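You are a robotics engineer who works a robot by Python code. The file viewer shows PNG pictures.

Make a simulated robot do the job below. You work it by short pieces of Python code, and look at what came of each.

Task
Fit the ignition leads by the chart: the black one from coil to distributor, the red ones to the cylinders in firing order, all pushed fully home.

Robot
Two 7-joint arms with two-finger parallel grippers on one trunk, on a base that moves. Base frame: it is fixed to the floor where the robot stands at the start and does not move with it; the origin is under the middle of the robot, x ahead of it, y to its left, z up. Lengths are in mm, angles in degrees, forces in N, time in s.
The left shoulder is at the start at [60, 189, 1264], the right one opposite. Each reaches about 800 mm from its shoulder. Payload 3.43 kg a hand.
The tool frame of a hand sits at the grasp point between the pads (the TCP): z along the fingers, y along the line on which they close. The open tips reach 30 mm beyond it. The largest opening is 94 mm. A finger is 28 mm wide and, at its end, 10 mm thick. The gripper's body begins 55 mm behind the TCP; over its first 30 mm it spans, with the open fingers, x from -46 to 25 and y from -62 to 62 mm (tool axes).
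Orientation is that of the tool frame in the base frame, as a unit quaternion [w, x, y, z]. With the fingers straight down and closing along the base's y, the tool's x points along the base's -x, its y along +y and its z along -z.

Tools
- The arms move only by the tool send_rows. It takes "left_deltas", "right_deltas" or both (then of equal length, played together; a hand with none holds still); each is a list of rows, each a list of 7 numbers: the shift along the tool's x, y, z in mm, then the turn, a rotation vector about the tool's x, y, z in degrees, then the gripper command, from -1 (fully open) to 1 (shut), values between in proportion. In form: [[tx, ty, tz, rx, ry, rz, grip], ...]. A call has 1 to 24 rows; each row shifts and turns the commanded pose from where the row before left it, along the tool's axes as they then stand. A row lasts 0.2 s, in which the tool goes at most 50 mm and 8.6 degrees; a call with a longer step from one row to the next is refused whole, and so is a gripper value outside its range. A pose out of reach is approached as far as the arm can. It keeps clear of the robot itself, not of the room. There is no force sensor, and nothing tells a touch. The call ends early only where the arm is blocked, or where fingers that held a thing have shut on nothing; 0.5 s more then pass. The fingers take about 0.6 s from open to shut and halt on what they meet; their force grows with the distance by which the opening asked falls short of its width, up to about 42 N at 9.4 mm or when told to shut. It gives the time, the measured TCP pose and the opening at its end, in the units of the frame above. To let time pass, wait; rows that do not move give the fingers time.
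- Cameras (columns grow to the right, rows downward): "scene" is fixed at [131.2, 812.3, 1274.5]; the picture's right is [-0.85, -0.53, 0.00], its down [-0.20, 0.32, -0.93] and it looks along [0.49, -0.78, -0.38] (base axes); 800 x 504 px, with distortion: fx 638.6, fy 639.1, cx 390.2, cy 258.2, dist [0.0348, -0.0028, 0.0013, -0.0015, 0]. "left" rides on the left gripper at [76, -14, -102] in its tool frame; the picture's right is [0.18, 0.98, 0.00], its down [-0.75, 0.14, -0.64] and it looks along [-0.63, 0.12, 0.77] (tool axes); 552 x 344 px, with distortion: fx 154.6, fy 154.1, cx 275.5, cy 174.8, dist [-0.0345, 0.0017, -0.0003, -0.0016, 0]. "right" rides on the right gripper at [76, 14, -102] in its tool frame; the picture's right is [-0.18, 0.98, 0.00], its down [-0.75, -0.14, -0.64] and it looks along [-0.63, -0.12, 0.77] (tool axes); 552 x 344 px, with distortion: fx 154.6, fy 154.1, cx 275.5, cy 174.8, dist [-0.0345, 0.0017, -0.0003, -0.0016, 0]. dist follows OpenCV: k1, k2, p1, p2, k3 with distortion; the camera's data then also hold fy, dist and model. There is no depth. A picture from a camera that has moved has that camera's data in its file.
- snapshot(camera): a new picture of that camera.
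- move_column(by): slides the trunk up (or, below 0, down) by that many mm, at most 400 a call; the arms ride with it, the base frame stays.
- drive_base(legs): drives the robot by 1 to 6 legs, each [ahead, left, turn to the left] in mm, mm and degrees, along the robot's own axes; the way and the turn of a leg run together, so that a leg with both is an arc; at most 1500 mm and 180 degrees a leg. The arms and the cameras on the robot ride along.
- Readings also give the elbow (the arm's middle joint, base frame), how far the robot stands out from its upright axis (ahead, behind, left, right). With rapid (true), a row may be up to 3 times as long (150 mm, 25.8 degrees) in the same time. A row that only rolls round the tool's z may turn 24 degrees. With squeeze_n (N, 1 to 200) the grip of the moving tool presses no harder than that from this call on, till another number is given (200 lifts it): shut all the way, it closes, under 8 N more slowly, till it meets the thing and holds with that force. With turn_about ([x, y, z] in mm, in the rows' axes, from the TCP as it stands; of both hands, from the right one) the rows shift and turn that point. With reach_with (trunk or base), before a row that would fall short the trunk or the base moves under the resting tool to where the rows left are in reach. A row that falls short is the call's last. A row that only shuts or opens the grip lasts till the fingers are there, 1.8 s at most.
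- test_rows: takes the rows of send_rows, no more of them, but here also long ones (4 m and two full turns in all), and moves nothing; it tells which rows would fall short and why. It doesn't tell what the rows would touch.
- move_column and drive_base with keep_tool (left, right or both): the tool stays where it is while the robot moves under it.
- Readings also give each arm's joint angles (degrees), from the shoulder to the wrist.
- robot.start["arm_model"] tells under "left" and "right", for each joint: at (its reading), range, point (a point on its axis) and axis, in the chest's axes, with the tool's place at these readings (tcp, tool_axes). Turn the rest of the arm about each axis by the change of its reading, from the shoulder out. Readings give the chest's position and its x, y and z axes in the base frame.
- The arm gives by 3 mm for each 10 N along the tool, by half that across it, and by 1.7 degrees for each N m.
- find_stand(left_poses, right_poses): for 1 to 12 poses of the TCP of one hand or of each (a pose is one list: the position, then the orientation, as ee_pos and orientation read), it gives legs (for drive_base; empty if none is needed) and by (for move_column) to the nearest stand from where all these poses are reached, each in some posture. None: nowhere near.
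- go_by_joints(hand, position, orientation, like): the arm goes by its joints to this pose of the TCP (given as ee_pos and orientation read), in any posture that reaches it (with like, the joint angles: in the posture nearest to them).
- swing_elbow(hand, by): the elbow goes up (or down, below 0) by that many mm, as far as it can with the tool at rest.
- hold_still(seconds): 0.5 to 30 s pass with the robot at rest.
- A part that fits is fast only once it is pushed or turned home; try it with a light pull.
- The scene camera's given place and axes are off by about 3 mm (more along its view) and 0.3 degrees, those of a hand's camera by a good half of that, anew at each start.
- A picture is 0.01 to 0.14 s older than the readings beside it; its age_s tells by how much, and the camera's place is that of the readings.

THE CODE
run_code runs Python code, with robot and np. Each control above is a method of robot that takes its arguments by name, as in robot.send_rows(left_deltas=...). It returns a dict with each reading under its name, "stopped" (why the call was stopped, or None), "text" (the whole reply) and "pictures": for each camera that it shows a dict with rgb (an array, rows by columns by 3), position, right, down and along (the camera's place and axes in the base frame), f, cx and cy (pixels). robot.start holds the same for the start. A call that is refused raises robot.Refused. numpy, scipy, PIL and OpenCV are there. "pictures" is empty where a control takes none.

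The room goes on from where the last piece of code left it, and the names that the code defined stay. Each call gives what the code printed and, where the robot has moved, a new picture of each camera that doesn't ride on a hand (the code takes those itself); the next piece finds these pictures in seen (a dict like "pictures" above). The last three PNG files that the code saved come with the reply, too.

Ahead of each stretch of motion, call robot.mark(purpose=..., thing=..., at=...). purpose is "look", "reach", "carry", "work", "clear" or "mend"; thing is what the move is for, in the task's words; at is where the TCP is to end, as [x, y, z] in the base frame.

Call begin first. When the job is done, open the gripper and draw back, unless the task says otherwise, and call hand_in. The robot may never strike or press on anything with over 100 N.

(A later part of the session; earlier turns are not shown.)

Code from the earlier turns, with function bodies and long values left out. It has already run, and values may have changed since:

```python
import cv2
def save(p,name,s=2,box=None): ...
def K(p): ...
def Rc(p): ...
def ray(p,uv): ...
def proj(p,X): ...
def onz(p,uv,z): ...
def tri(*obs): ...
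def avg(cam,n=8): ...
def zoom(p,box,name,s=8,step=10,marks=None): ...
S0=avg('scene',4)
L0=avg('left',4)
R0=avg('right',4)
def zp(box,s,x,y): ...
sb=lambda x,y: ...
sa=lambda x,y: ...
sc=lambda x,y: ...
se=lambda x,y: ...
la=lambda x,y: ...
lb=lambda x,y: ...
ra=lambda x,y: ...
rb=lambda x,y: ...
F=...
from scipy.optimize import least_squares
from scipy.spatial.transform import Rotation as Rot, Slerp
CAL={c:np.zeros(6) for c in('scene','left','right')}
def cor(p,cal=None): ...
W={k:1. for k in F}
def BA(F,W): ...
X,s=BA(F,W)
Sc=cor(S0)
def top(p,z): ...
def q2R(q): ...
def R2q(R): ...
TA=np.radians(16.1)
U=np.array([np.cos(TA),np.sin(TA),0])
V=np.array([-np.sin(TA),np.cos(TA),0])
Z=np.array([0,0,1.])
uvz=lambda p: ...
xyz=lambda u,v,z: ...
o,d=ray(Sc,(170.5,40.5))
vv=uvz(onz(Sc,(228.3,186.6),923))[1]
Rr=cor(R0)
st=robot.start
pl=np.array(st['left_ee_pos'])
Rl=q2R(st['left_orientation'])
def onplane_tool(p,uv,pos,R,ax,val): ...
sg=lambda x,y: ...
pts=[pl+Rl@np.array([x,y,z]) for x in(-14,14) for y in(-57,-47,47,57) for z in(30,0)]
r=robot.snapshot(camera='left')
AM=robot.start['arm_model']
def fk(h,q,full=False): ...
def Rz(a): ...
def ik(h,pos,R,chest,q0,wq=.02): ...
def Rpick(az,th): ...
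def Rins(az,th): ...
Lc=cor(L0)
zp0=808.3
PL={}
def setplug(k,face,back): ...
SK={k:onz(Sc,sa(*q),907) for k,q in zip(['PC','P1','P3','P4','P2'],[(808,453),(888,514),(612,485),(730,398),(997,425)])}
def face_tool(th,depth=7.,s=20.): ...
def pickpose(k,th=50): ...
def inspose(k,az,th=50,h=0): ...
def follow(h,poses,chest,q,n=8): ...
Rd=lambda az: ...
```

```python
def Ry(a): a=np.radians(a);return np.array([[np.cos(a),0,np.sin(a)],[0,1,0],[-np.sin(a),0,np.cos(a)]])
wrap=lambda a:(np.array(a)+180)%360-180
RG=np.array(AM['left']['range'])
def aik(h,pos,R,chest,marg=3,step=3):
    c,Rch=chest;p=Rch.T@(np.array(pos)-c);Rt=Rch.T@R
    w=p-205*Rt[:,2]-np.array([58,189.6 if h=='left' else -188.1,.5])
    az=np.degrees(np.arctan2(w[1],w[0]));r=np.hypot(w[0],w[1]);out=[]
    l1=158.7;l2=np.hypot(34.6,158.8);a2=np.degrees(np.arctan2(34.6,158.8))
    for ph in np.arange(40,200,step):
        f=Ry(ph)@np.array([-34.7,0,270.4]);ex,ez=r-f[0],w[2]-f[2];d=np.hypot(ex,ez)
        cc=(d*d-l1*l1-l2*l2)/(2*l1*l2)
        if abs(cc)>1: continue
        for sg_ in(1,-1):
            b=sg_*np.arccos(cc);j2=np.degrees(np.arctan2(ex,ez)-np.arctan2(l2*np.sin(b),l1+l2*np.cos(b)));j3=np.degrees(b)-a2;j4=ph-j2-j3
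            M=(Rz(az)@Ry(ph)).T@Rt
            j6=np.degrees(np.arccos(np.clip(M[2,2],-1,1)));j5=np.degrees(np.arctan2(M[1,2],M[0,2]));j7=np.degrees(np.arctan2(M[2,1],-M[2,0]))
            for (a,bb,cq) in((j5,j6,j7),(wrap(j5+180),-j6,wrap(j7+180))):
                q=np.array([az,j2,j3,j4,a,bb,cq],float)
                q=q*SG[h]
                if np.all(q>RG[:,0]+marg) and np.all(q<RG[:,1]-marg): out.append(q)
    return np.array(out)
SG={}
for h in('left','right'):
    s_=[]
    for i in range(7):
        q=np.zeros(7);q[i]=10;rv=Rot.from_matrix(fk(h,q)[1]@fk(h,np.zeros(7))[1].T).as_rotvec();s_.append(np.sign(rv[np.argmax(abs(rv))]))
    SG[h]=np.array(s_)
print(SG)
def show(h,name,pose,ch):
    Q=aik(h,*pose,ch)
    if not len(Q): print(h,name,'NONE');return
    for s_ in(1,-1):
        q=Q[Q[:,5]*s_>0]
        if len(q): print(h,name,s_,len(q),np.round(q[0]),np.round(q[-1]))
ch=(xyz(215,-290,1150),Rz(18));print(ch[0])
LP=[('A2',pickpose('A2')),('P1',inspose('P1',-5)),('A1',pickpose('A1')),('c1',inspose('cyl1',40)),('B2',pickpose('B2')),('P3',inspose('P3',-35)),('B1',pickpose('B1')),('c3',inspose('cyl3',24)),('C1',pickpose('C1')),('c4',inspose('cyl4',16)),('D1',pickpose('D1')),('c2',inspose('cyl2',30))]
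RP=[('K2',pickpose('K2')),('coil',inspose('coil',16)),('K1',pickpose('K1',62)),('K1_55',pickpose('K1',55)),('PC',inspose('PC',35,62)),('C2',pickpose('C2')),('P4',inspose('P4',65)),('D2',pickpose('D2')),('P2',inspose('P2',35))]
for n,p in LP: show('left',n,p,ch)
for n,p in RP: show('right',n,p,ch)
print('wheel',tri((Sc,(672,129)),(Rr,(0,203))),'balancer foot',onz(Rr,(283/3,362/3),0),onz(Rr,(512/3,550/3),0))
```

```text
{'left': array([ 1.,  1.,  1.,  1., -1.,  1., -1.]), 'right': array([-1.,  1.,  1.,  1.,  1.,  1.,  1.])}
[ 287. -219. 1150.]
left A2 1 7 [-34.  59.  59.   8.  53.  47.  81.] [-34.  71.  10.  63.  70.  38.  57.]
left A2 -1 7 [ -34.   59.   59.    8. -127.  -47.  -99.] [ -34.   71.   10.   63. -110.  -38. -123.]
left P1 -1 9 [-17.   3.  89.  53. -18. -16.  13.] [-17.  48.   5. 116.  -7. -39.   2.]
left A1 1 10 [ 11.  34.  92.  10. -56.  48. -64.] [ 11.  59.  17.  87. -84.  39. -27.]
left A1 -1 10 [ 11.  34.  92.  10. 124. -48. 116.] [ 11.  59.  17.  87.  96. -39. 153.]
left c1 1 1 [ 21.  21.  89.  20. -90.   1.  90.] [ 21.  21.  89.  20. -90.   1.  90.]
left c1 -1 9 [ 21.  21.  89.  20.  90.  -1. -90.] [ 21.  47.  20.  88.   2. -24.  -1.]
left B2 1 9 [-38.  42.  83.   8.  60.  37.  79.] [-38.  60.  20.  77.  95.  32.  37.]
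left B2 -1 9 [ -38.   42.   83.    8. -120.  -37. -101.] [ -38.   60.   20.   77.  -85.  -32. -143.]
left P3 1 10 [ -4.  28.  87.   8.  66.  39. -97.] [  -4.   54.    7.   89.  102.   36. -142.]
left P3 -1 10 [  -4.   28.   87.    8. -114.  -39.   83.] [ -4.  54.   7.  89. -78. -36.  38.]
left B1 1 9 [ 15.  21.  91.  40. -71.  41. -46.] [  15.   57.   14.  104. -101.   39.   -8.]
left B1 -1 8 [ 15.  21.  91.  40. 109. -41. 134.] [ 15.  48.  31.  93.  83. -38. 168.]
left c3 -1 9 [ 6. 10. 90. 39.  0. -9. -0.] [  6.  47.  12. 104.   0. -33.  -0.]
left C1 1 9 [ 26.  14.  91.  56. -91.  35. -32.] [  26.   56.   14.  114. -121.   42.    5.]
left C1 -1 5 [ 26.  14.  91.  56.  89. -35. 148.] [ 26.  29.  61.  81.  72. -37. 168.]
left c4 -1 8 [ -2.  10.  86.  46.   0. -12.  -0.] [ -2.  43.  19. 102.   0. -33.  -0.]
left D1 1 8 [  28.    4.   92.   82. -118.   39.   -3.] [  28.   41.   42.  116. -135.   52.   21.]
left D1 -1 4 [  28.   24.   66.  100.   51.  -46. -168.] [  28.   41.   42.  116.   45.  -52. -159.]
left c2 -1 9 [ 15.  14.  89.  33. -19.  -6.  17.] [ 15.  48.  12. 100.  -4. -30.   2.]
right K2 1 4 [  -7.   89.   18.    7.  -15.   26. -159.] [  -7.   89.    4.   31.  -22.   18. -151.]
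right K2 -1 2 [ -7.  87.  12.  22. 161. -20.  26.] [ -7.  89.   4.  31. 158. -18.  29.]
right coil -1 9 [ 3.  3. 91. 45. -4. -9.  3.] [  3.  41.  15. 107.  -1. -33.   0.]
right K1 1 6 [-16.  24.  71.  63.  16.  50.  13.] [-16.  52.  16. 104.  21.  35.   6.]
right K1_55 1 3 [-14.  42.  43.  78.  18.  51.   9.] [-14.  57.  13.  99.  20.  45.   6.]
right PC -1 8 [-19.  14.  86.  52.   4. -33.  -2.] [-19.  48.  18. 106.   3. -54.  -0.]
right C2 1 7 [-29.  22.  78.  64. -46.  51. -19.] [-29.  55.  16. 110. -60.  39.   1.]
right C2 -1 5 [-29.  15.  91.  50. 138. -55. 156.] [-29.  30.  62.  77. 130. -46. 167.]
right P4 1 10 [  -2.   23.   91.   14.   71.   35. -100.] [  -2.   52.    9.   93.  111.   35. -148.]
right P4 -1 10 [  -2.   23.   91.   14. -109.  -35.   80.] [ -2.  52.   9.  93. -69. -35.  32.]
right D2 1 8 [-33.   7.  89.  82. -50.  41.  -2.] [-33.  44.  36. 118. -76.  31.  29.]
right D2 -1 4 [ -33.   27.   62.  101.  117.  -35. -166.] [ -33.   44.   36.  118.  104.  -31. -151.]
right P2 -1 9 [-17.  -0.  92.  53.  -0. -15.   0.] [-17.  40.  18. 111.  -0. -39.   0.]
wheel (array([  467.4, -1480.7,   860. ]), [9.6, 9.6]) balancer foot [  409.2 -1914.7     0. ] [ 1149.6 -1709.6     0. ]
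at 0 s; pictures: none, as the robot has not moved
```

```python
ST=dict(robot.start)
def upd(r,pr=True):
    global ST
    ST.update({k:v for k,v in r.items() if k!='pictures'})
    if pr: print(r['text'])
    return r
tgt=xyz(210,-275,0)-np.array([-1.5,-3.2,0]);leg=Rz(-9)@tgt/0.996;print(leg)
robot.mark(purpose='reach',thing='ignition leads',at=[650,148,976])
upd(robot.drive_base(legs=[[float(leg[0]),float(leg[1]),18]]))
def shot(c,n=4):
    p=avg(c,n);p['cam']=c;return p
S1,L1,R1=shot('scene'),shot('left'),shot('right')
save(L1,'l.png',3);save(R1,'r.png',3)
for p in(L1,R1): print(p['position'],Rc(p).T.round(4).tolist())
```

```text
[ 245.3 -245.     0. ]
time_s: 2.7
left_ee_pos: [654.1, 153.3, 1091.2]
left_orientation: [-0.002, -0.158, 0.987, 0.001]
left_finger_gap: 94.1
left_joint angles: [4.5, 27.8, 18.2, 96.2, -0.1, 37.8, -4.5]
left_elbow: [477.0, 78.9, 1489.5]
right_ee_pos: [731.9, -491.0, 1088.9]
right_orientation: [-0.002, -0.159, 0.987, 0.002]
right_finger_gap: 93.9
right_joint angles: [39.5, 22.3, 18.0, 109.0, 0.0, 30.8, -39.5]
right_elbow: [570.4, -429.6, 1511.4]
trunk travel left (down, up): [-836.0, 154.0]
robot x, y, heading: [278.3, -205.2, 18.1]
stands out: [513.0, 240.0, 281.0, 479.0]
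chest position: [282.9, -200.7, 1264.4]
chest axes: [[0.9501, 0.3119, -0.0025], [-0.3119, 0.9501, 0.0012], [0.0027, -0.0004, 1.0]]
[ 587.1  116.3 1194.2] [[-0.481, 0.8767, 0.0021], [0.675, 0.3688, 0.639], [0.5595, 0.3088, -0.7692]]
[ 654.5 -500.4 1191.9] [[-0.1325, 0.9912, 0.001], [0.762, 0.1012, 0.6396], [0.6339, 0.0855, -0.7687]]
at 3 s; pictures: scene, l.png, r.png
```

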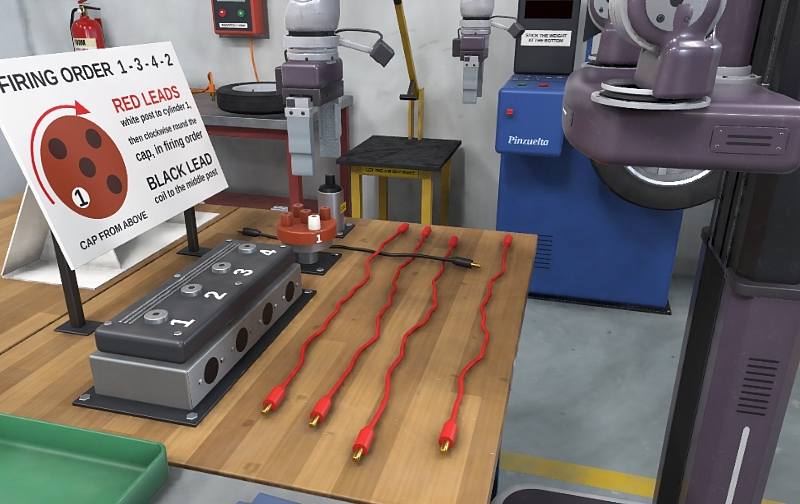

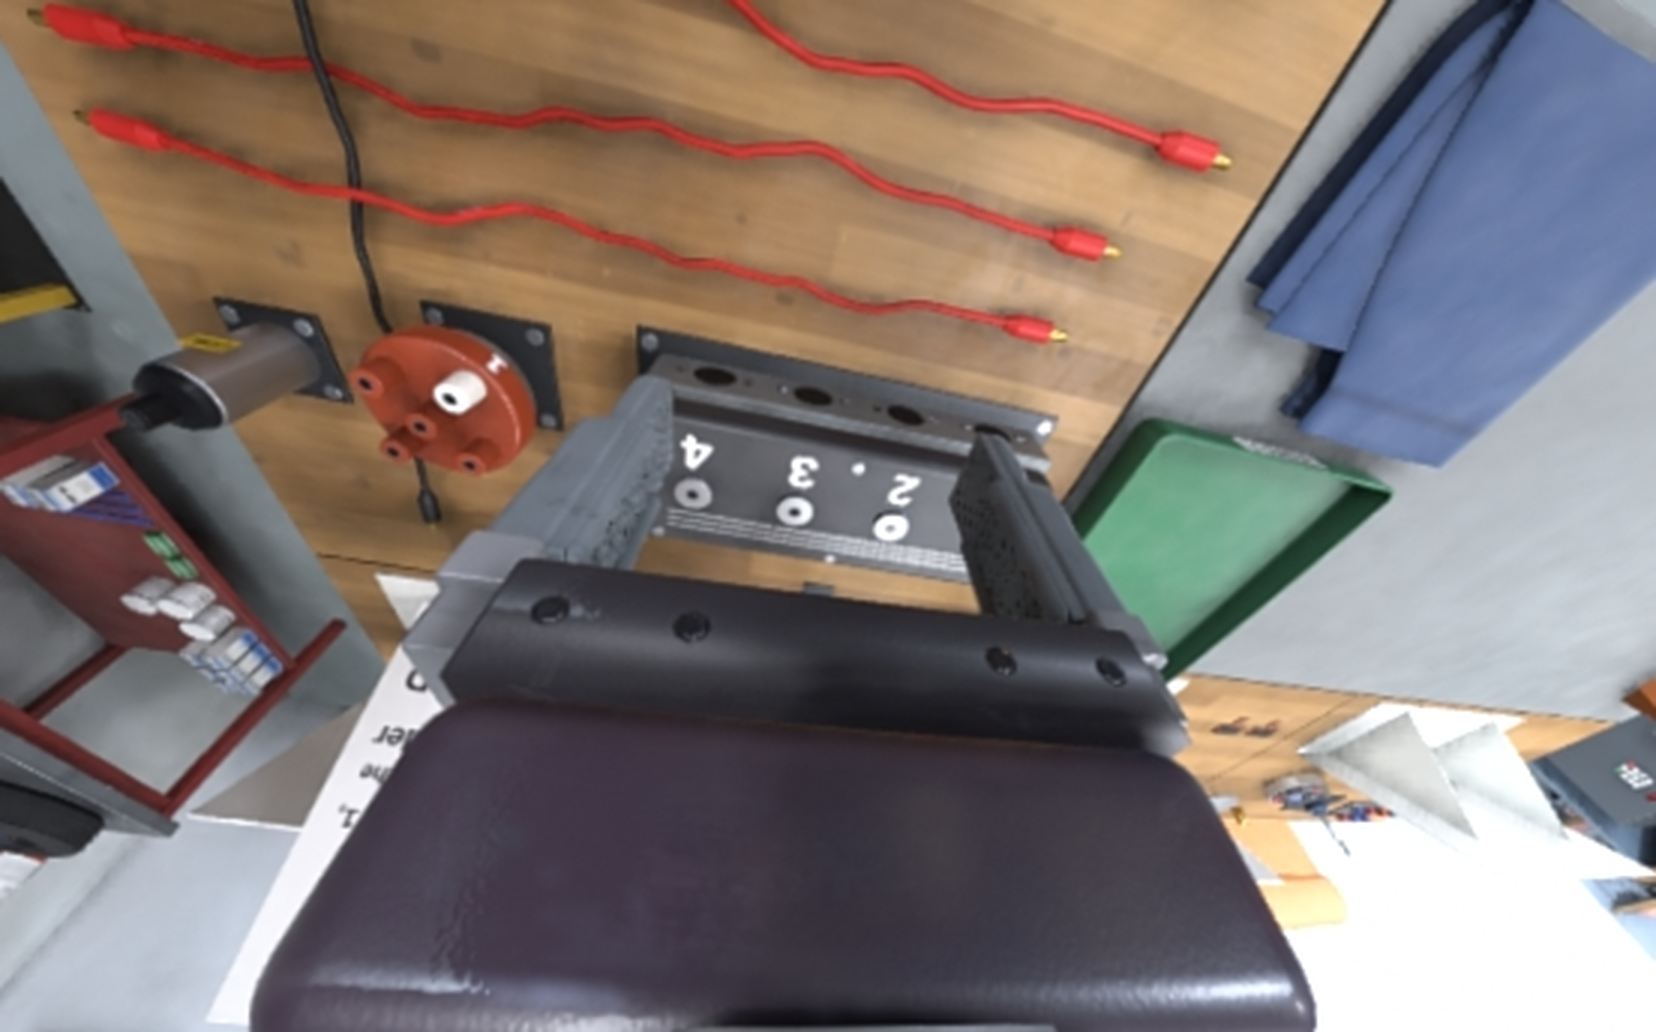

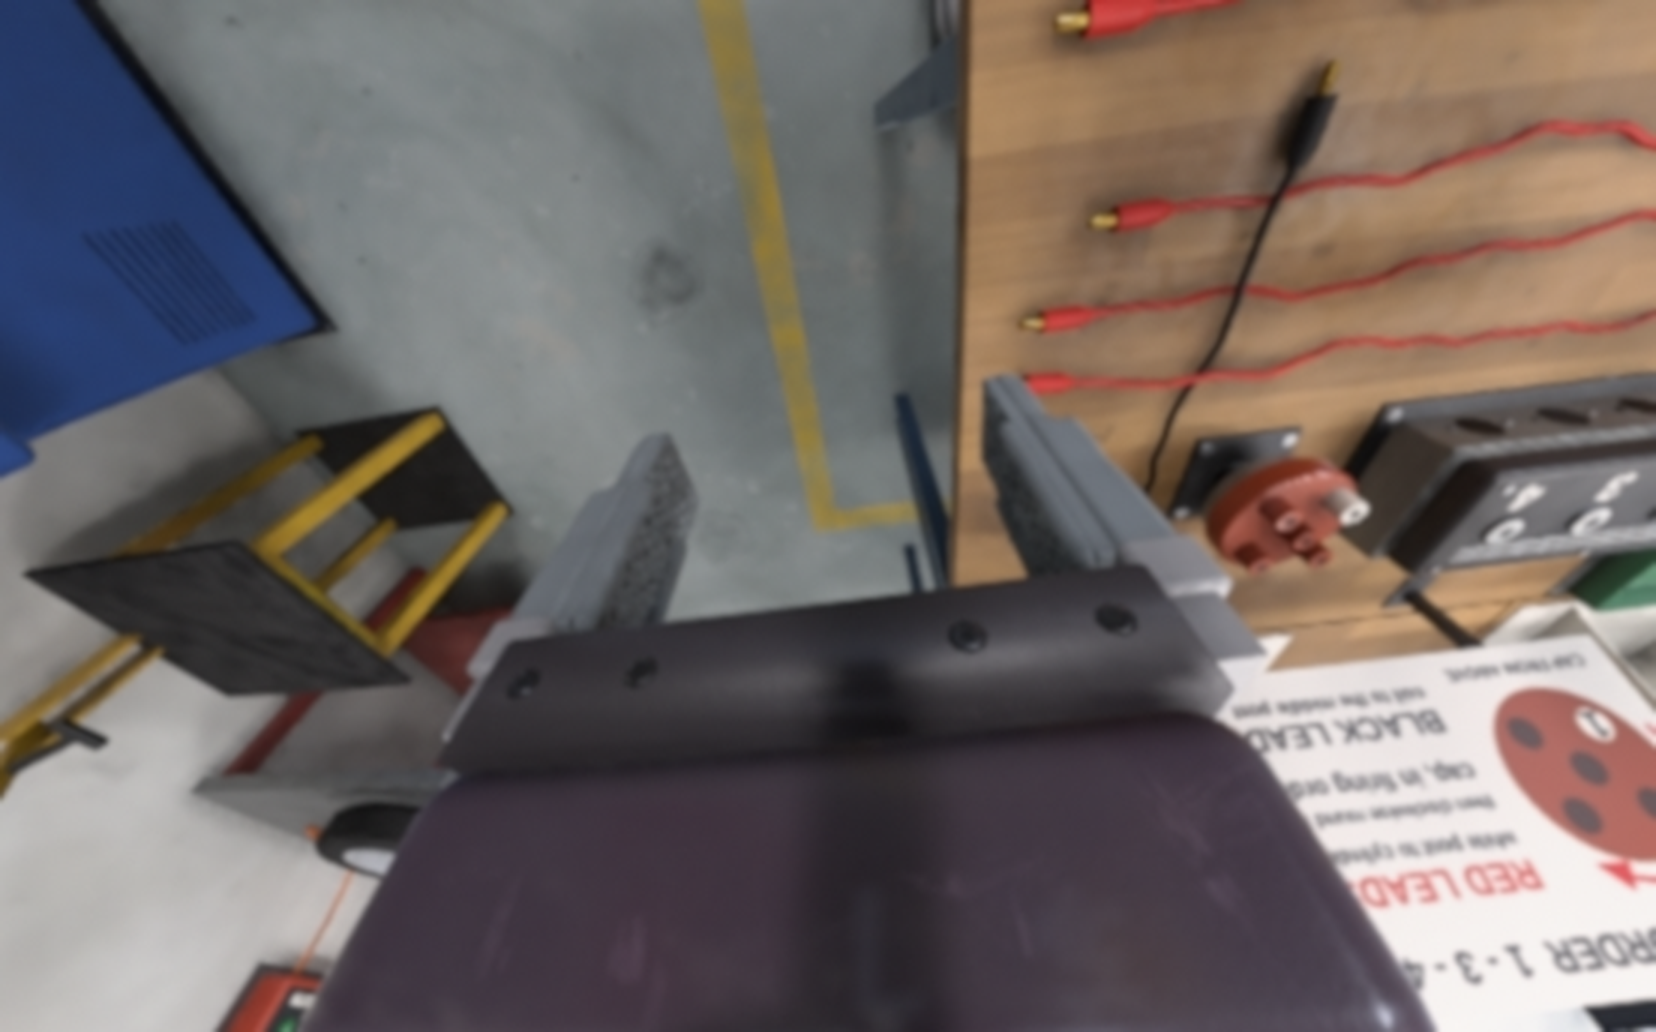

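```python
upd(robot.move_column(by=-114))
S2,L2,R2=shot('scene'),shot('left'),shot('right')
CAMT={'left':np.array([76,-14,-102.]),'right':np.array([76,14,-102.])}
for h,p in(('left',L2),('right',R2)):
    R=q2R(ST[h+'_orientation']);print(R.T@(p['position']-ST[h+'_ee_pos']),(R.T@Rc(p)).T.round(4).tolist())
save(L2,'l.png',3);save(R2,'r.png',3)
```

```text
time_s: 4.6
left_ee_pos: [653.5, 153.9, 977.7]
left_orientation: [-0.002, -0.158, 0.987, 0.001]
left_finger_gap: 94.1
left_joint angles: [4.6, 27.7, 18.3, 96.1, -0.1, 37.8, -4.5]
left_elbow: [470.9, 80.3, 1377.2]
right_ee_pos: [728.7, -491.5, 975.5]
right_orientation: [-0.001, -0.159, 0.987, 0.002]
right_finger_gap: 93.9
right_joint angles: [39.5, 22.1, 18.2, 109.0, 0.0, 30.7, -39.5]
right_elbow: [570.3, -431.2, 1398.1]
trunk travel left (down, up): [-722.0, 268.0]
robot x, y, heading: [278.2, -205.2, 18.1]
stands out: [512.0, 240.0, 283.0, 478.0]
chest position: [279.6, -201.6, 1150.0]
chest axes: [[0.9501, 0.3119, -0.0013], [-0.3119, 0.9501, 0.0005], [0.0014, -0.0001, 1.0]]
[  75.9  -14.3 -103.2] [[0.1838, 0.983, 0.0018], [-0.7524, 0.1419, -0.6432], [-0.6325, 0.1169, 0.7657]]
[  75.7   16.4 -102.6] [[-0.1887, 0.982, 0.0018], [-0.7533, -0.1435, -0.6419], [-0.6301, -0.1225, 0.7668]]
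at 5 s; pictures: scene, l.png, r.png
```

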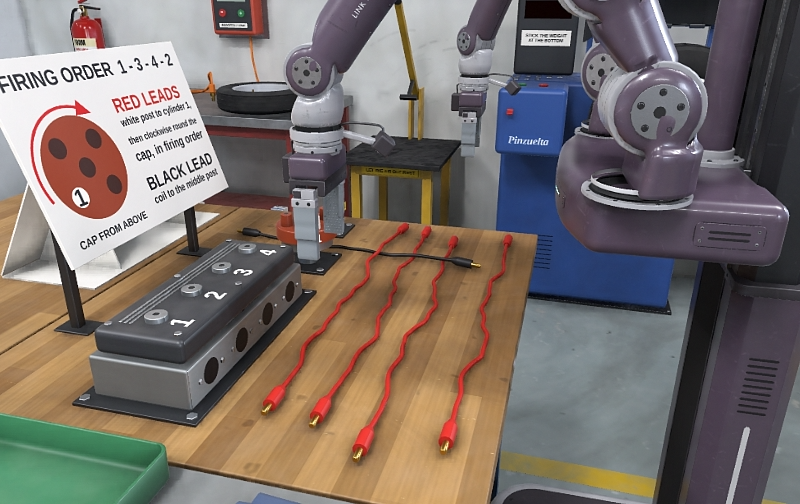

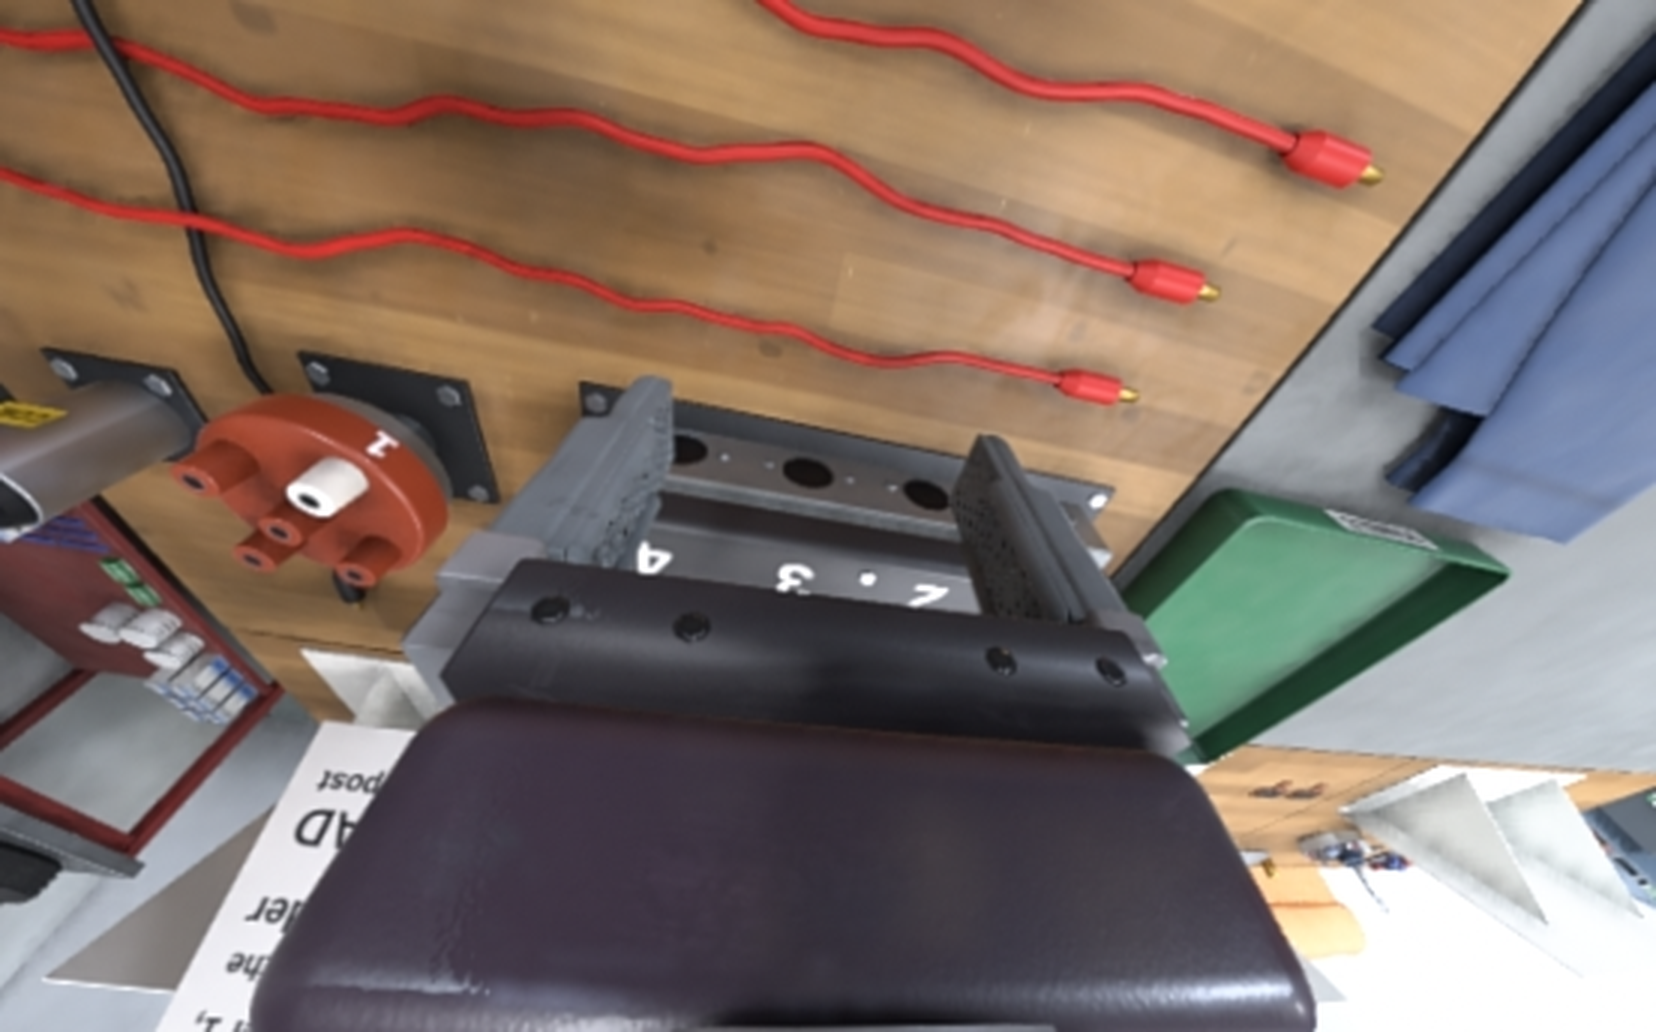

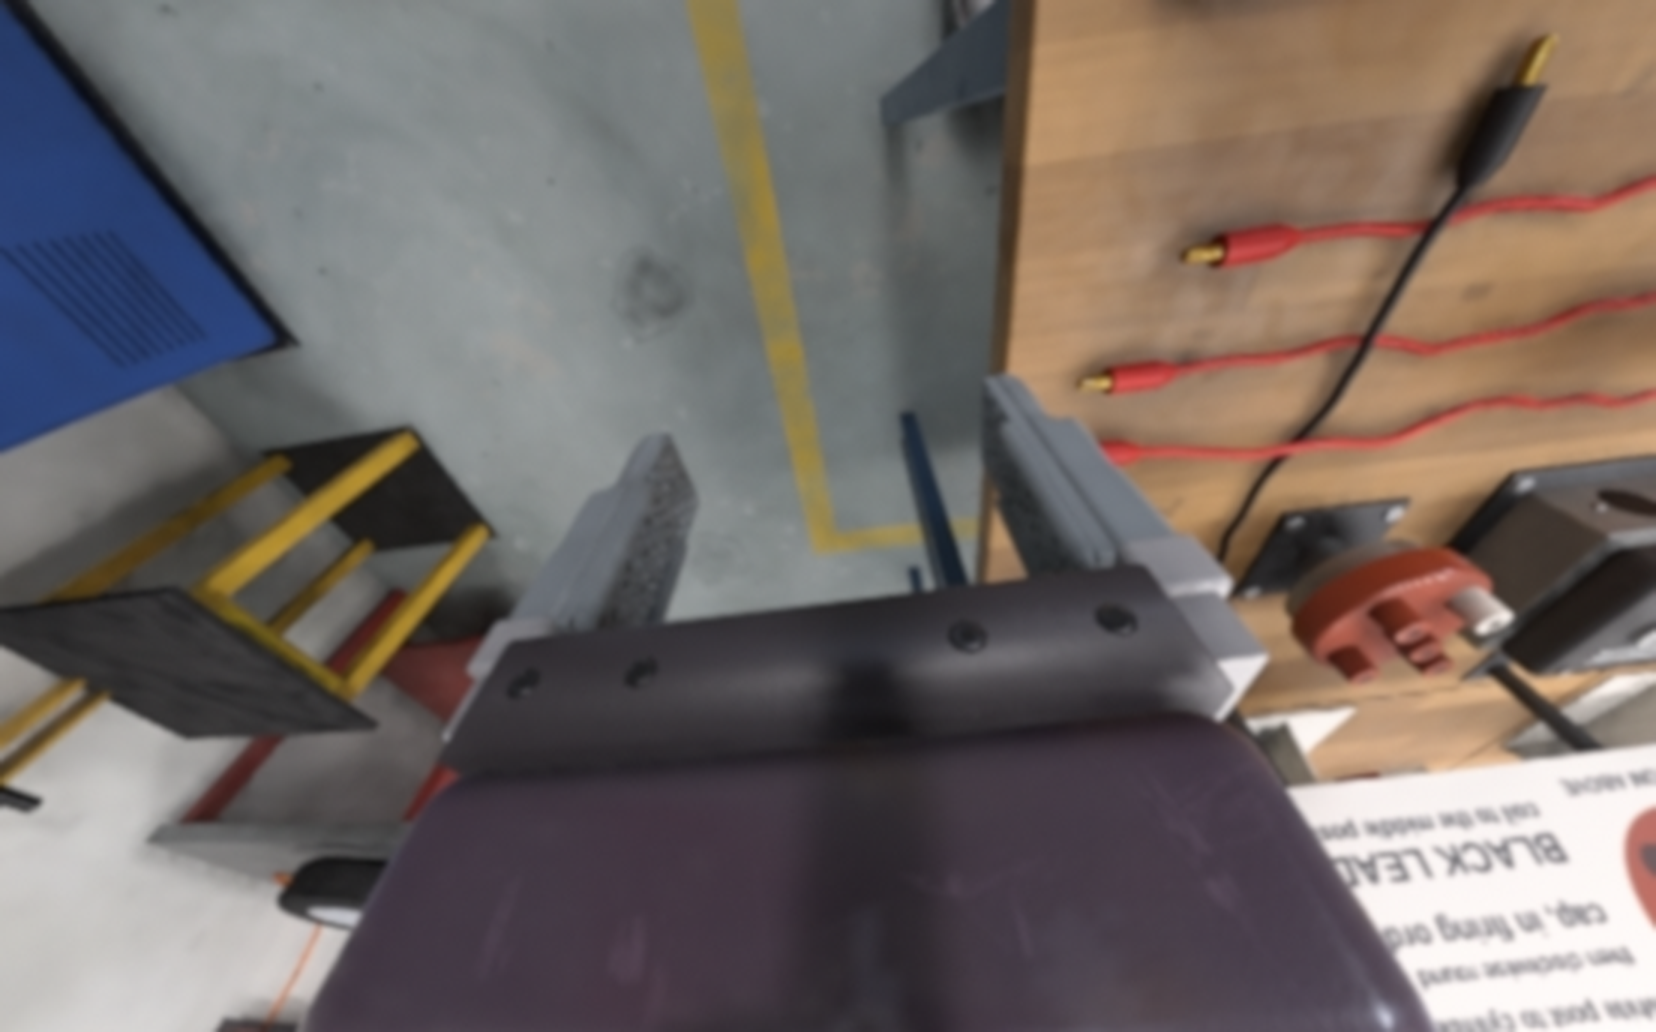

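```python
zoom(L1,(30,90,200,185),'a.png',9)
zoom(L2,(5,105,215,215),'b.png',8)
zoom(R1,(380,125,552,210),'c.png',9)
print(L1['position'],L2['position'],R1['position'],R2['position'])
```

```text
[ 587.1  116.3 1194.2] [ 586.3  116.5 1081.1] [ 654.5 -500.4 1191.9] [ 652.  -500.1 1078.3]
at 5 s; pictures: a.png, b.png, c.png
```

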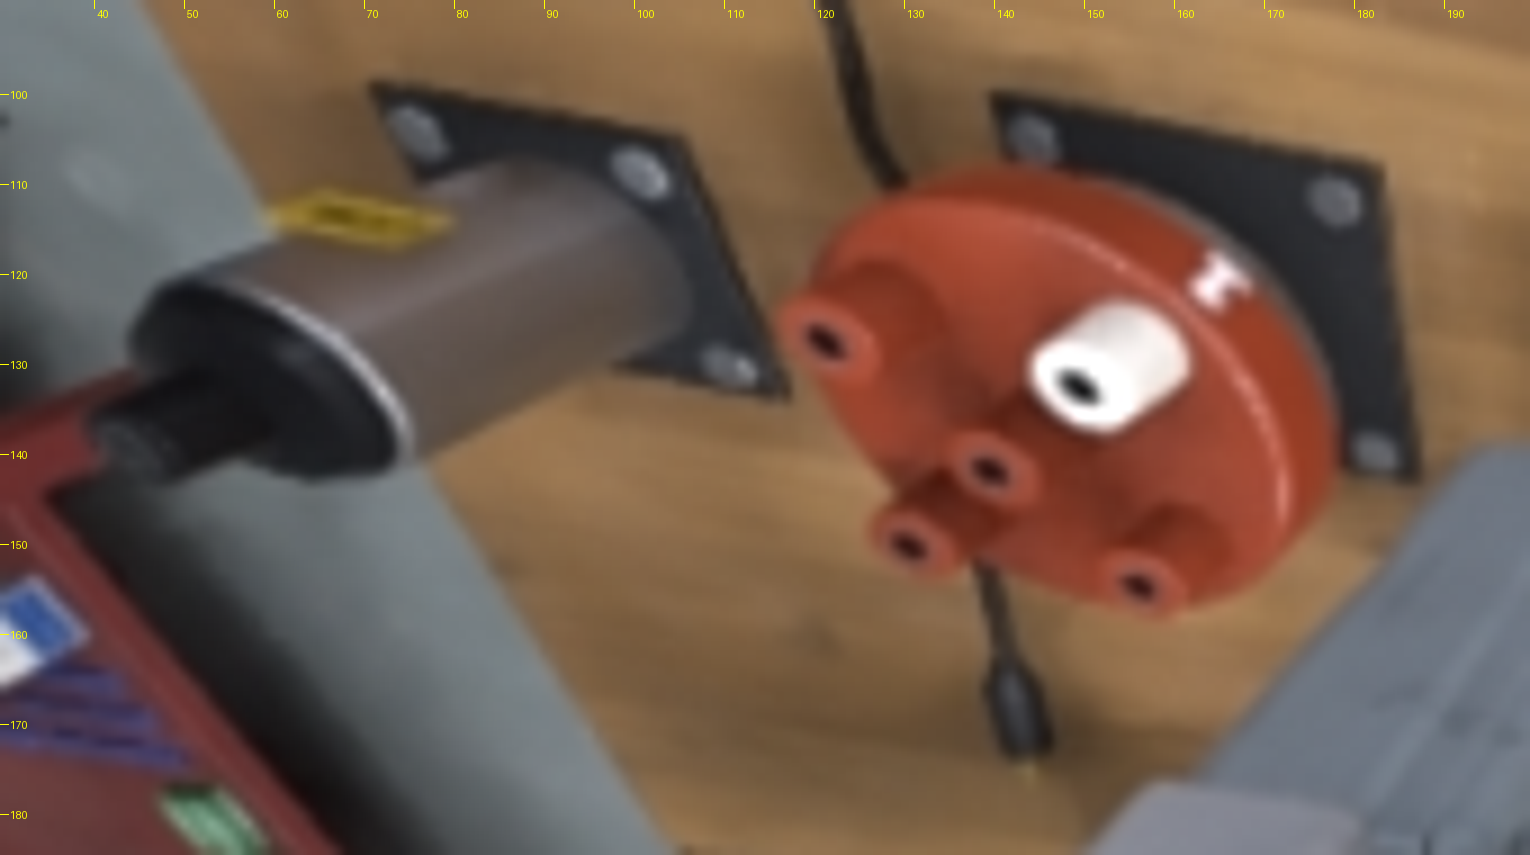

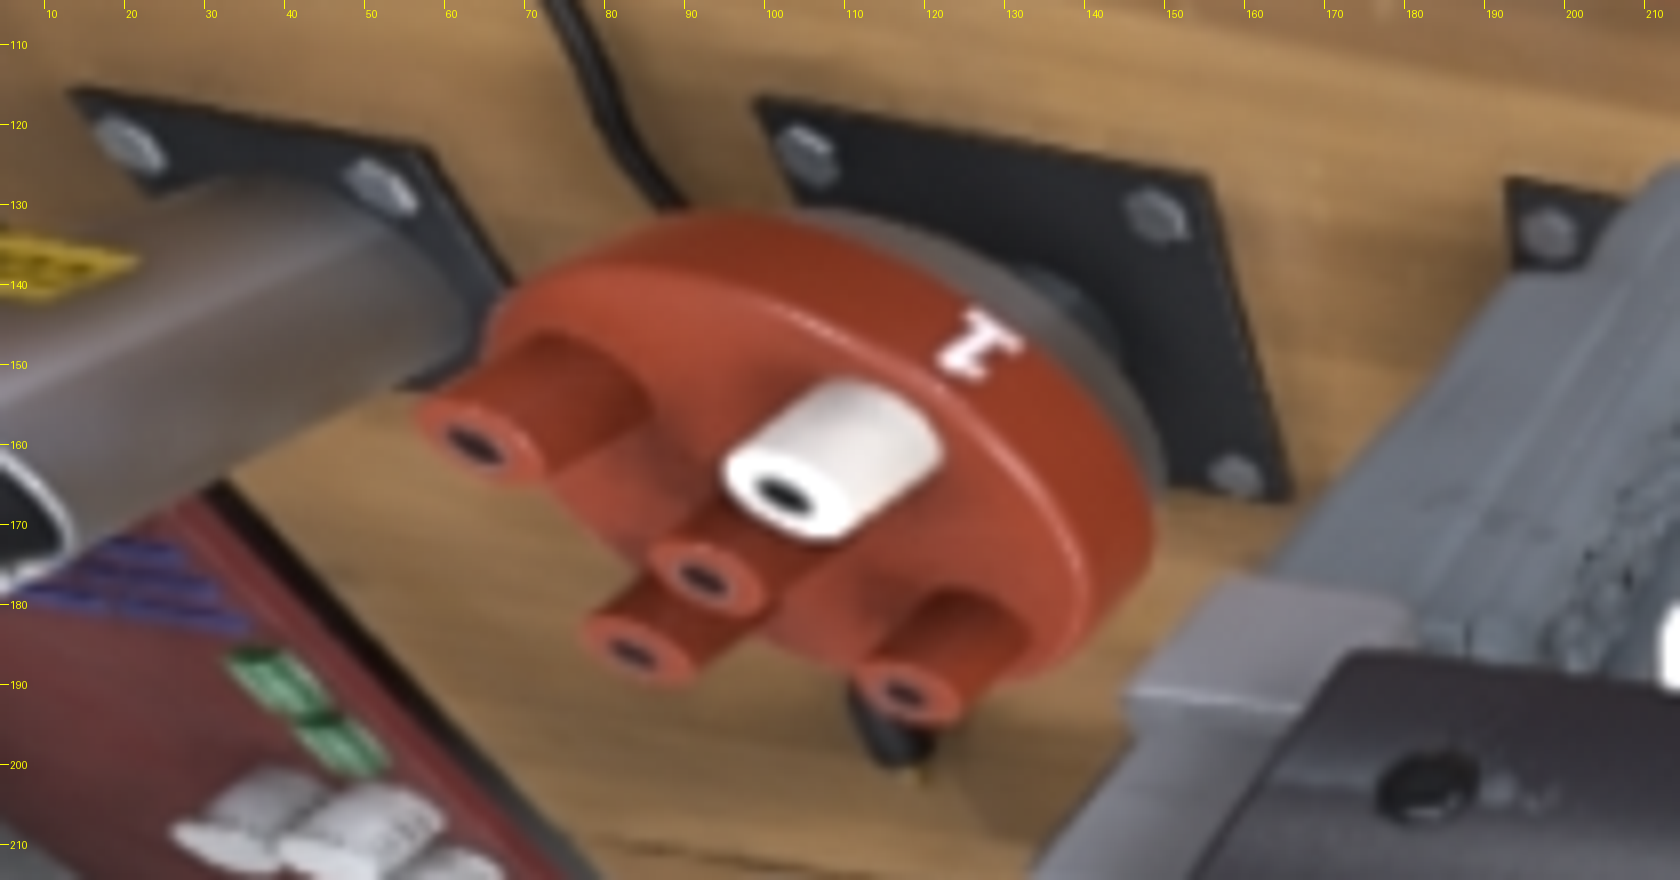

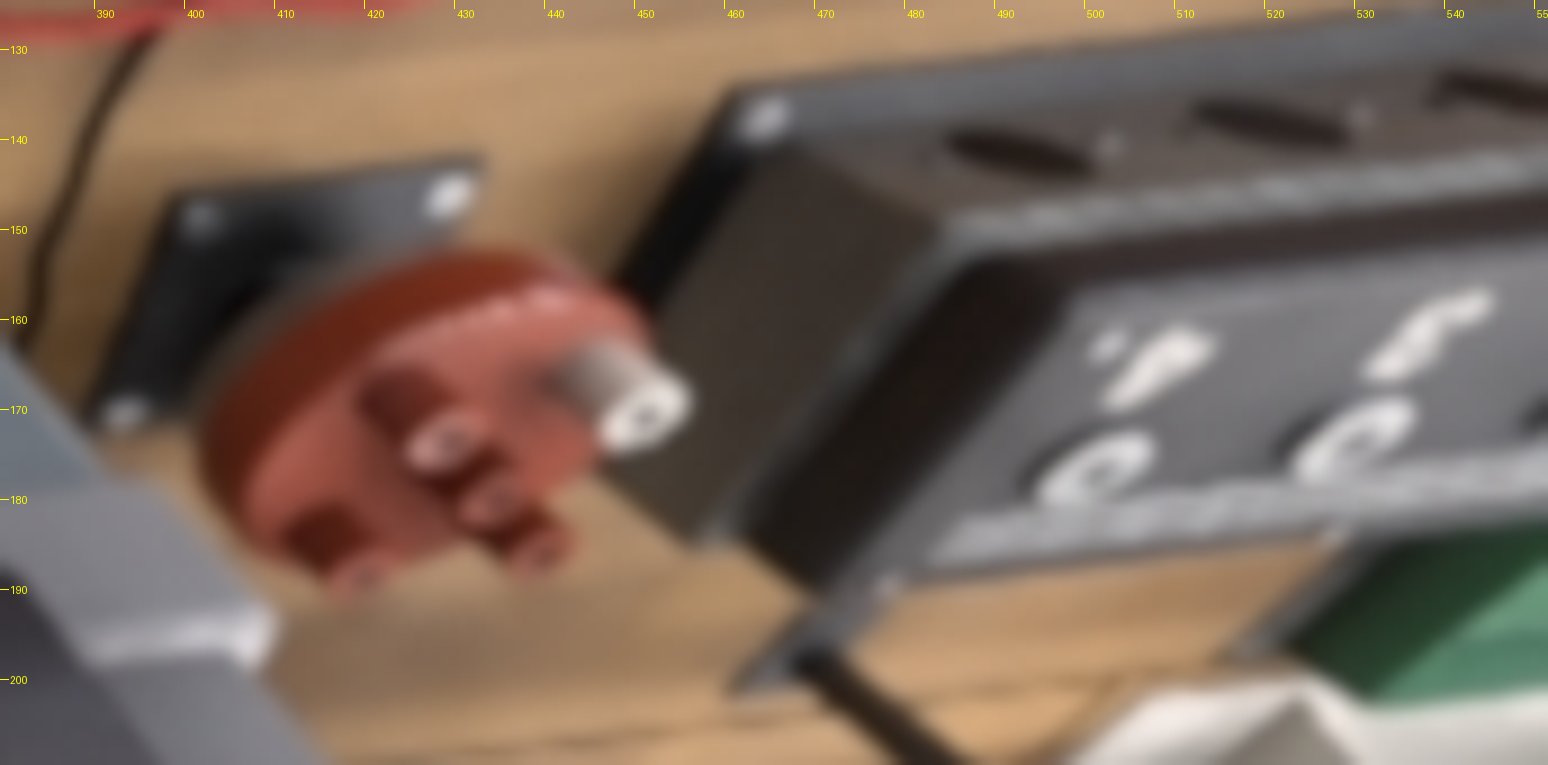

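```python
def blob(p,uv,r=3.5,ch=0,sign=-1):
    im=p['rgb'][...,ch].astype(float) if ch is not None else p['rgb'].mean(2)
    u,v=uv
    for it in range(2):
        ys,xs=np.mgrid[int(v-r-1):int(v+r+2),int(u-r-1):int(u+r+2)];m=(np.hypot(xs-u,ys-v)<=r)&(xs>=0)&(ys>=0)&(xs<im.shape[1])&(ys<im.shape[0])
        xs,ys=xs[m],ys[m];I=im[ys,xs]
        def f(a):
            dx,dy=xs-a[0],ys-a[1];return a[2]+a[3]*np.exp(-((a[4]*dx+a[5]*dy)**2+(a[6]*dy)**2)**1.3)-I
        s=least_squares(f,[u,v,np.median(I),sign*np.ptp(I),1.6/r,0,1.6/r],loss='soft_l1',f_scale=8);u,v=s.x[:2]
    return (u,v)
def hole(p,X,rout=8.5,ch=0,uv0=None,ret=False):
    # dark disc on a flat top, fitted in the plane z=X[2]
    pc=cor(p);im=p['rgb'][...,ch].astype(float)
    c=np.array(X,float) if uv0 is None else onz(pc,uv0,X[2])
    an=np.linspace(0,2*np.pi,24)
    for it in range(3):
        u0=proj(pc,c)[0];J=np.array([proj(pc,c+d)[0]-proj(pc,c-d)[0] for d in(np.array([.5,0,0]),np.array([0,.5,0]))]).T;Ji=np.linalg.inv(J)
        n=int(np.abs(J).sum(1).max()*rout)+2
        ys,xs=np.mgrid[int(u0[1])-n:int(u0[1])+n+1,int(u0[0])-n:int(u0[0])+n+1];d=np.stack([xs-u0[0],ys-u0[1]],-1)
        m=np.linalg.norm(d@Ji.T,axis=-1)<rout;d=d[m];I=im[ys[m],xs[m]]
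        gh,gw=np.polynomial.hermite_e.hermegauss(7);gg=np.stack(np.meshgrid(gh,gh),-1).reshape(-1,2);gw=np.outer(gw,gw).ravel();gw/=gw.sum()
        sg_={'right':1.0,'left':.55,'scene':.45}[p['cam']]
        def f(a):
            rr=np.linalg.norm((d[:,None]+gg*sg_-a[:2])@Ji.T,axis=-1)
            return np.r_[a[2]+a[3]*((.5-.5*np.tanh((rr-a[4])/.6))@gw)-I,(a[4]-3.8)*20]
        s=least_squares(f,[0,0,np.percentile(I,75),-np.ptp(I),3.8],loss='soft_l1',f_scale=10);uv=u0+s.x[:2];c=onz(pc,uv,X[2])
    return (tuple(uv),s.x) if ret else tuple(uv)
PP={}
def cor(p,cal=None,pp=None):
    c=(cal or CAL)[p['cam']]+(PP if pp is None else pp).get(id(p),0); R=Rc(p); q=dict(p)
    q['position']=np.array(p['position'])+R@c[:3]
    R2=R@Rot.from_rotvec(np.radians(c[3:6])).as_matrix()
    q['right'],q['down'],q['along']=R2.T; return q
l1=lambda x,y:zp((30,90),9,x,y);l2=lambda x,y:zp((5,105),8,x,y);r1=lambda x,y:zp((380,125),9,x,y);t3=lambda x,y:(x/3-.5,y/3-.5)
for k,s_,a,b in[('PC',(808,453),(989,470),(704,578)),('P1',(888,514),(1079,386),(785,496)),('P3',(612,485),(1139,584),(905,694)),('P4',(730,398),(909,546),(633,653)),('P2',(997,425),(824,342),(476,445))]:
    F[k]=[(S0,sa(*s_)),(L1,hole(L1,SK[k],uv0=l1(*a))),(L2,hole(L2,SK[k],uv0=l2(*b)))];W[k]=1.6
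    print(k,np.round(np.array(F[k][1][1])-l1(*a),2).tolist(),np.round(np.array(F[k][2][1])-l2(*b),2).tolist(),np.round(np.array(hole(S0,SK[k],uv0=sa(*s_)))-sa(*s_),2).tolist(),hole(L2,SK[k],uv0=l2(*b),ret=True)[1][4])
F['P1'].append((R1,r1(646,415)))
for k,a in[('cyl4',(692,494)),('cyl3',(793,512)),('cyl2',(890,527))]:
    F[k]=[(S0,hole(S0,SK[k],10,uv0=F[k][0][1])),(L1,hole(L1,SK[k],10,uv0=t3(*a)))];W[k]=1.6
F['cyl1']=[(S0,hole(S0,SK['cyl1'],10,uv0=F['cyl1'][0][1]))];W['cyl1']=1.6
F['cyl4'].append((R1,r1(1097,472)));F['cyl3'].append((R1,r1(1357,441)))
F['coil']=[(S0,sa(1050,96)),(L1,l1(127,448))];W['coil']=.8
F['db1']=[(S0,sa(952,1046)),(L1,l1(1335,200)),(L2,l2(1157,215)),(R1,r1(450,196)),(R2,blob(R2,t3(1395,511),4,None,1))]
F['db2']=[(S0,sa(1100,896)),(L1,l1(1033,139)),(L2,l2(808,156)),(R1,r1(200,216)),(R2,blob(R2,t3(1294,521),4,None,1))]
F['db3']=[(L1,l1(1376,453)),(L2,l2(1235,474))]
F['cb1']=[(S0,sa(1148,685)),(L1,l1(640,171)),(L2,l2(381,186)),(L0,lb(1050,907))]
F['cb2']=[(S0,sa(1238,597)),(L1,l1(418,133)),(L2,l2(131,144)),(L0,lb(936,913))]
F['cb3']=[(L1,l1(730,366))]
F['eb2']=[(S0,se(1489,369)),(L1,blob(L1,t3(650,343),4,None,1)),(L2,l2(1549,230)),(R1,r1(765,118)),(R2,blob(R2,t3(1523,485),4,None,1))]
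for k in('db1','db2','db3','cb1','cb2','eb2','bolt'):W[k]=.7
del F['cb3']
F['bolt']+=[(L1,blob(L1,t3(1045,428),3.5,None,1)),(L2,blob(L2,t3(1098,500),3.5,None,1))]
F['port4']+=[(R1,r1(1020,154)),(L1,t3(715,376))];F['port3']+=[(R1,r1(1270,123)),(L1,t3(813,395)),(L2,t3(808,472))];F['port2']+=[(L1,t3(905,414))]
F['mbolt']=[(S0,se(1070,320)),(L1,blob(L1,t3(858,468),3.5,None,1)),(L2,blob(L2,t3(867,578),3.5,None,1))]
X.update({k:SK[k] for k in SK})
from scipy.sparse import lil_matrix
def BA(sp=.6,sr=.08):
    names=list(F); X0=np.array([X[k] if k in X else tri(*[(cor(p),uv) for p,uv in F[k]])[0] for k in names]);ix={k:i for i,k in enumerate(names)}
    cams=list(CAL);pics={}
    for k in names:
        for p,uv in F[k]: pics.setdefault(id(p),[p,[],[],[]]);e=pics[id(p)];e[1].append(ix[k]);e[2].append(uv);e[3].append(W.get(k,1)*(.7 if p['cam']=='right' else 1))
    hp=[i for i in pics if pics[i][0]['cam']!='scene'];n0=18+6*len(hp)
    def res(x):
        cal={c:x[6*i:6*i+6] for i,c in enumerate(cams)};pp={i:x[18+6*j:24+6*j] for j,i in enumerate(hp)};Y=x[n0:].reshape(-1,3); r=[]
        for c in cams: r.append(cal[c]/(np.array([3,3,5,.3,.3,.3]) if c=='scene' else np.array([1.3,1.3,1.6,.25,.25,.2])))
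        for i in hp: r.append(pp[i]/np.array([sp]*3+[sr]*3))
        for i,(p,ii,uv,w) in pics.items(): r.append(((proj(cor(p,cal,pp),Y[ii])-np.array(uv))/.4*np.array(w)[:,None]).ravel())
        g=lambda k:Y[ix[k]]
        r+=[(g('cyl1')-2*g('cyl2')+g('cyl3'))/.1,(g('cyl2')-2*g('cyl3')+g('cyl4'))/.1,[(g('cyl1')[2]-g('cyl4')[2])/.1]]
        d=g('P1')-g('PC');r+=[[d[2]/.1]]+[(g(k)-g('PC')-Rz(a)@d)/.1 for k,a in(('P3',-90),('P4',180),('P2',90))]
        r+=[[(g('port%d'%i)[2]-g('port1')[2])/.2 for i in(2,3,4)],[(g(k)[2]-g('db1')[2])/.4 for k in('db2','db3','cb1','cb2','eb2','bolt')]]
        return np.concatenate(r)
    x0=np.r_[np.concatenate([CAL[c] for c in cams]),np.concatenate([PP.get(i,np.zeros(6)) for i in hp]),X0.ravel()]
    s=least_squares(res,x0,max_nfev=15);s=least_squares(res,s.x,loss='soft_l1',max_nfev=15)
    for i,c in enumerate(cams): CAL[c]=s.x[6*i:6*i+6]
    for j,i in enumerate(hp): PP[i]=s.x[18+6*j:24+6*j]
    X.update(dict(zip(names,s.x[n0:].reshape(-1,3))))
    sd=np.sqrt(np.diag(np.linalg.inv(s.jac.T@s.jac)))[n0:].reshape(-1,3)
    with np.printoptions(precision=2):
        print(CAL,s.cost,len(s.fun)-len(s.x))
        for i in hp: print(pics[i][0]['cam'],PP[i])
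    for k in SK: SK[k]=X[k];print(k,X[k],sd[ix[k]])
BA()
for k in F:
    if k not in SK: print(k,X[k],[round(float(np.linalg.norm(proj(cor(p),X[k])[0]-uv)),1) for p,uv in F[k]])
```

```text
PC [0.11, 0.2] [-0.05, 0.31] [0.12, -0.09] 3.8350474364990723
P1 [-0.0, 0.19] [-0.11, 0.08] [0.19, 0.03] 4.169637510764739
P3 [0.05, 0.35] [-0.02, 0.23] [0.03, -0.19] 3.756819129171623
P4 [-0.02, 0.16] [0.02, 0.27] [0.01, 0.16] 4.030841427613231
P2 [0.11, 0.06] [-0.19, 0.21] [0.09, -0.3] 4.031425536102077
{'scene': array([-12.36,  -8.47, -16.46,  -0.59,   1.1 ,  -0.86]), 'left': array([ 1.36, -4.01, -4.3 , -0.59,  0.07,  0.17]), 'right': array([-1.26,  2.27,  5.19,  0.16, -0.22,  0.07])} 462.34730664317385 140
left [-1.14  0.19 -0.27 -0.01 -0.09  0.07]
right [ 0.5  -0.29 -0.81 -0.    0.17  0.01]
left [-0.35 -2.62  2.8  -0.67 -0.01 -0.08]
right [ 0.28 -1.06 -0.6   0.04 -0.01 -0.03]
left [ 2.39  1.87 -3.03  0.14  0.56  0.03]
right [-1.26  2.08  2.56 -0.02 -0.9   0.04]
PC [856.2 -61.6 903.8] [4.3 2.9 5.4]
P1 [822.4 -42.9 903.8] [4.2 2.9 5.4]
P3 [874.8 -27.8 903.8] [4.3 3.  5.4]
P4 [889.9 -80.3 903.8] [4.4 3.  5.4]
P2 [837.5 -95.3 903.8] [4.3 3.  5.4]
coil [ 923.5 -227.6  925.3] [6.9 6.2 6.4]
cyl1 [759.4 362.6 901. ] [4.2 3.5 5.5]
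cyl2 [780.9 284.3 901. ] [4.2 3.2 5.5]
cyl3 [802.3 206.  901. ] [4.1 3.  5.5]
cyl4 [823.8 127.7 901. ] [4.2 2.9 5.5]
Atip [598.7 350.2 805.9] [0.2, 0.6, 0.5]
Btip [532.4 340.  808.3] [0.0, 0.2]
Ctip [453.7 362.1 809.6] [0.1, 0.3]
Dtip [378.1 300.3 810.9] [0.1, 0.2]
Aface [603.1 335.4 806.1] [0.1, 0.1]
Bface [537.2 324.7 807.9] [0.0, 0.2]
Cface [459.2 346.8 809.5] [0.1, 0.3]
Dface [382.8 284.4 810.9] [0.3, 0.5]
port1 [692.4 342.2 830. ] [0.2, 0.4, 0.5]
port2 [713.1 263.2 830. ] [0.7, 0.2, 0.2, 0.1]
port3 [734.7 186.8 830. ] [0.6, 0.2, 0.5, 0.5, 0.4, 2.1]
port4 [757.1 108.1 830.1] [0.4, 0.1, 0.2, 0.9, 0.6]
bolt [673.1 395.3 803.7] [1.9, 0.9, 1.7, 1.7, 6.1]
tbolt [704.7 376.8 897.3] [0.1, 0.4]
Ktip [ 552.1 -188.9  819.9] [0.9, 0.6]
Kface [ 570.4 -190.   818.1] [0.5, 0.3]
corner [ 527.3 -437.1  808.6] [0.2, 0.3]
coilbase [ 892.5 -276.5  805. ] [0.6, 0.6]
A2 [ 783.1 -301.8  811.7] [0.4, 0.2]
B2 [ 727.1 -302.7  815.5] [0.4, 0.2]
C2 [ 653.6 -282.6  814.7] [0.7, 0.4, 0.5]
D2 [ 563.3 -347.3  814.7] [1.9, 1.0, 0.7]
chartBL [928.8 359.  919.4] [0.4, 0.7]
db1 [799.8 -33.4 804.3] [2.2, 3.3, 2.5, 3.4, 28.3]
db2 [ 831.  -110.4  804.2] [2.1, 0.5, 1.0, 1.2, 10.3]
db3 [883.6 -12.6 804.3] [0.6, 0.4]
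cb1 [ 889.3 -210.3  804.2] [1.2, 0.7, 0.3, 1.0]
cb2 [ 905.8 -266.3  804.2] [1.5, 0.8, 0.3, 1.7]
eb2 [758.4  48.1 804.7] [4.4, 10.8, 3.7, 3.8, 6.4]
mbolt [755.6 247.  912.2] [16.1, 45.5, 12.4]
at 5 s; pictures: none, as the robot has not moved
```

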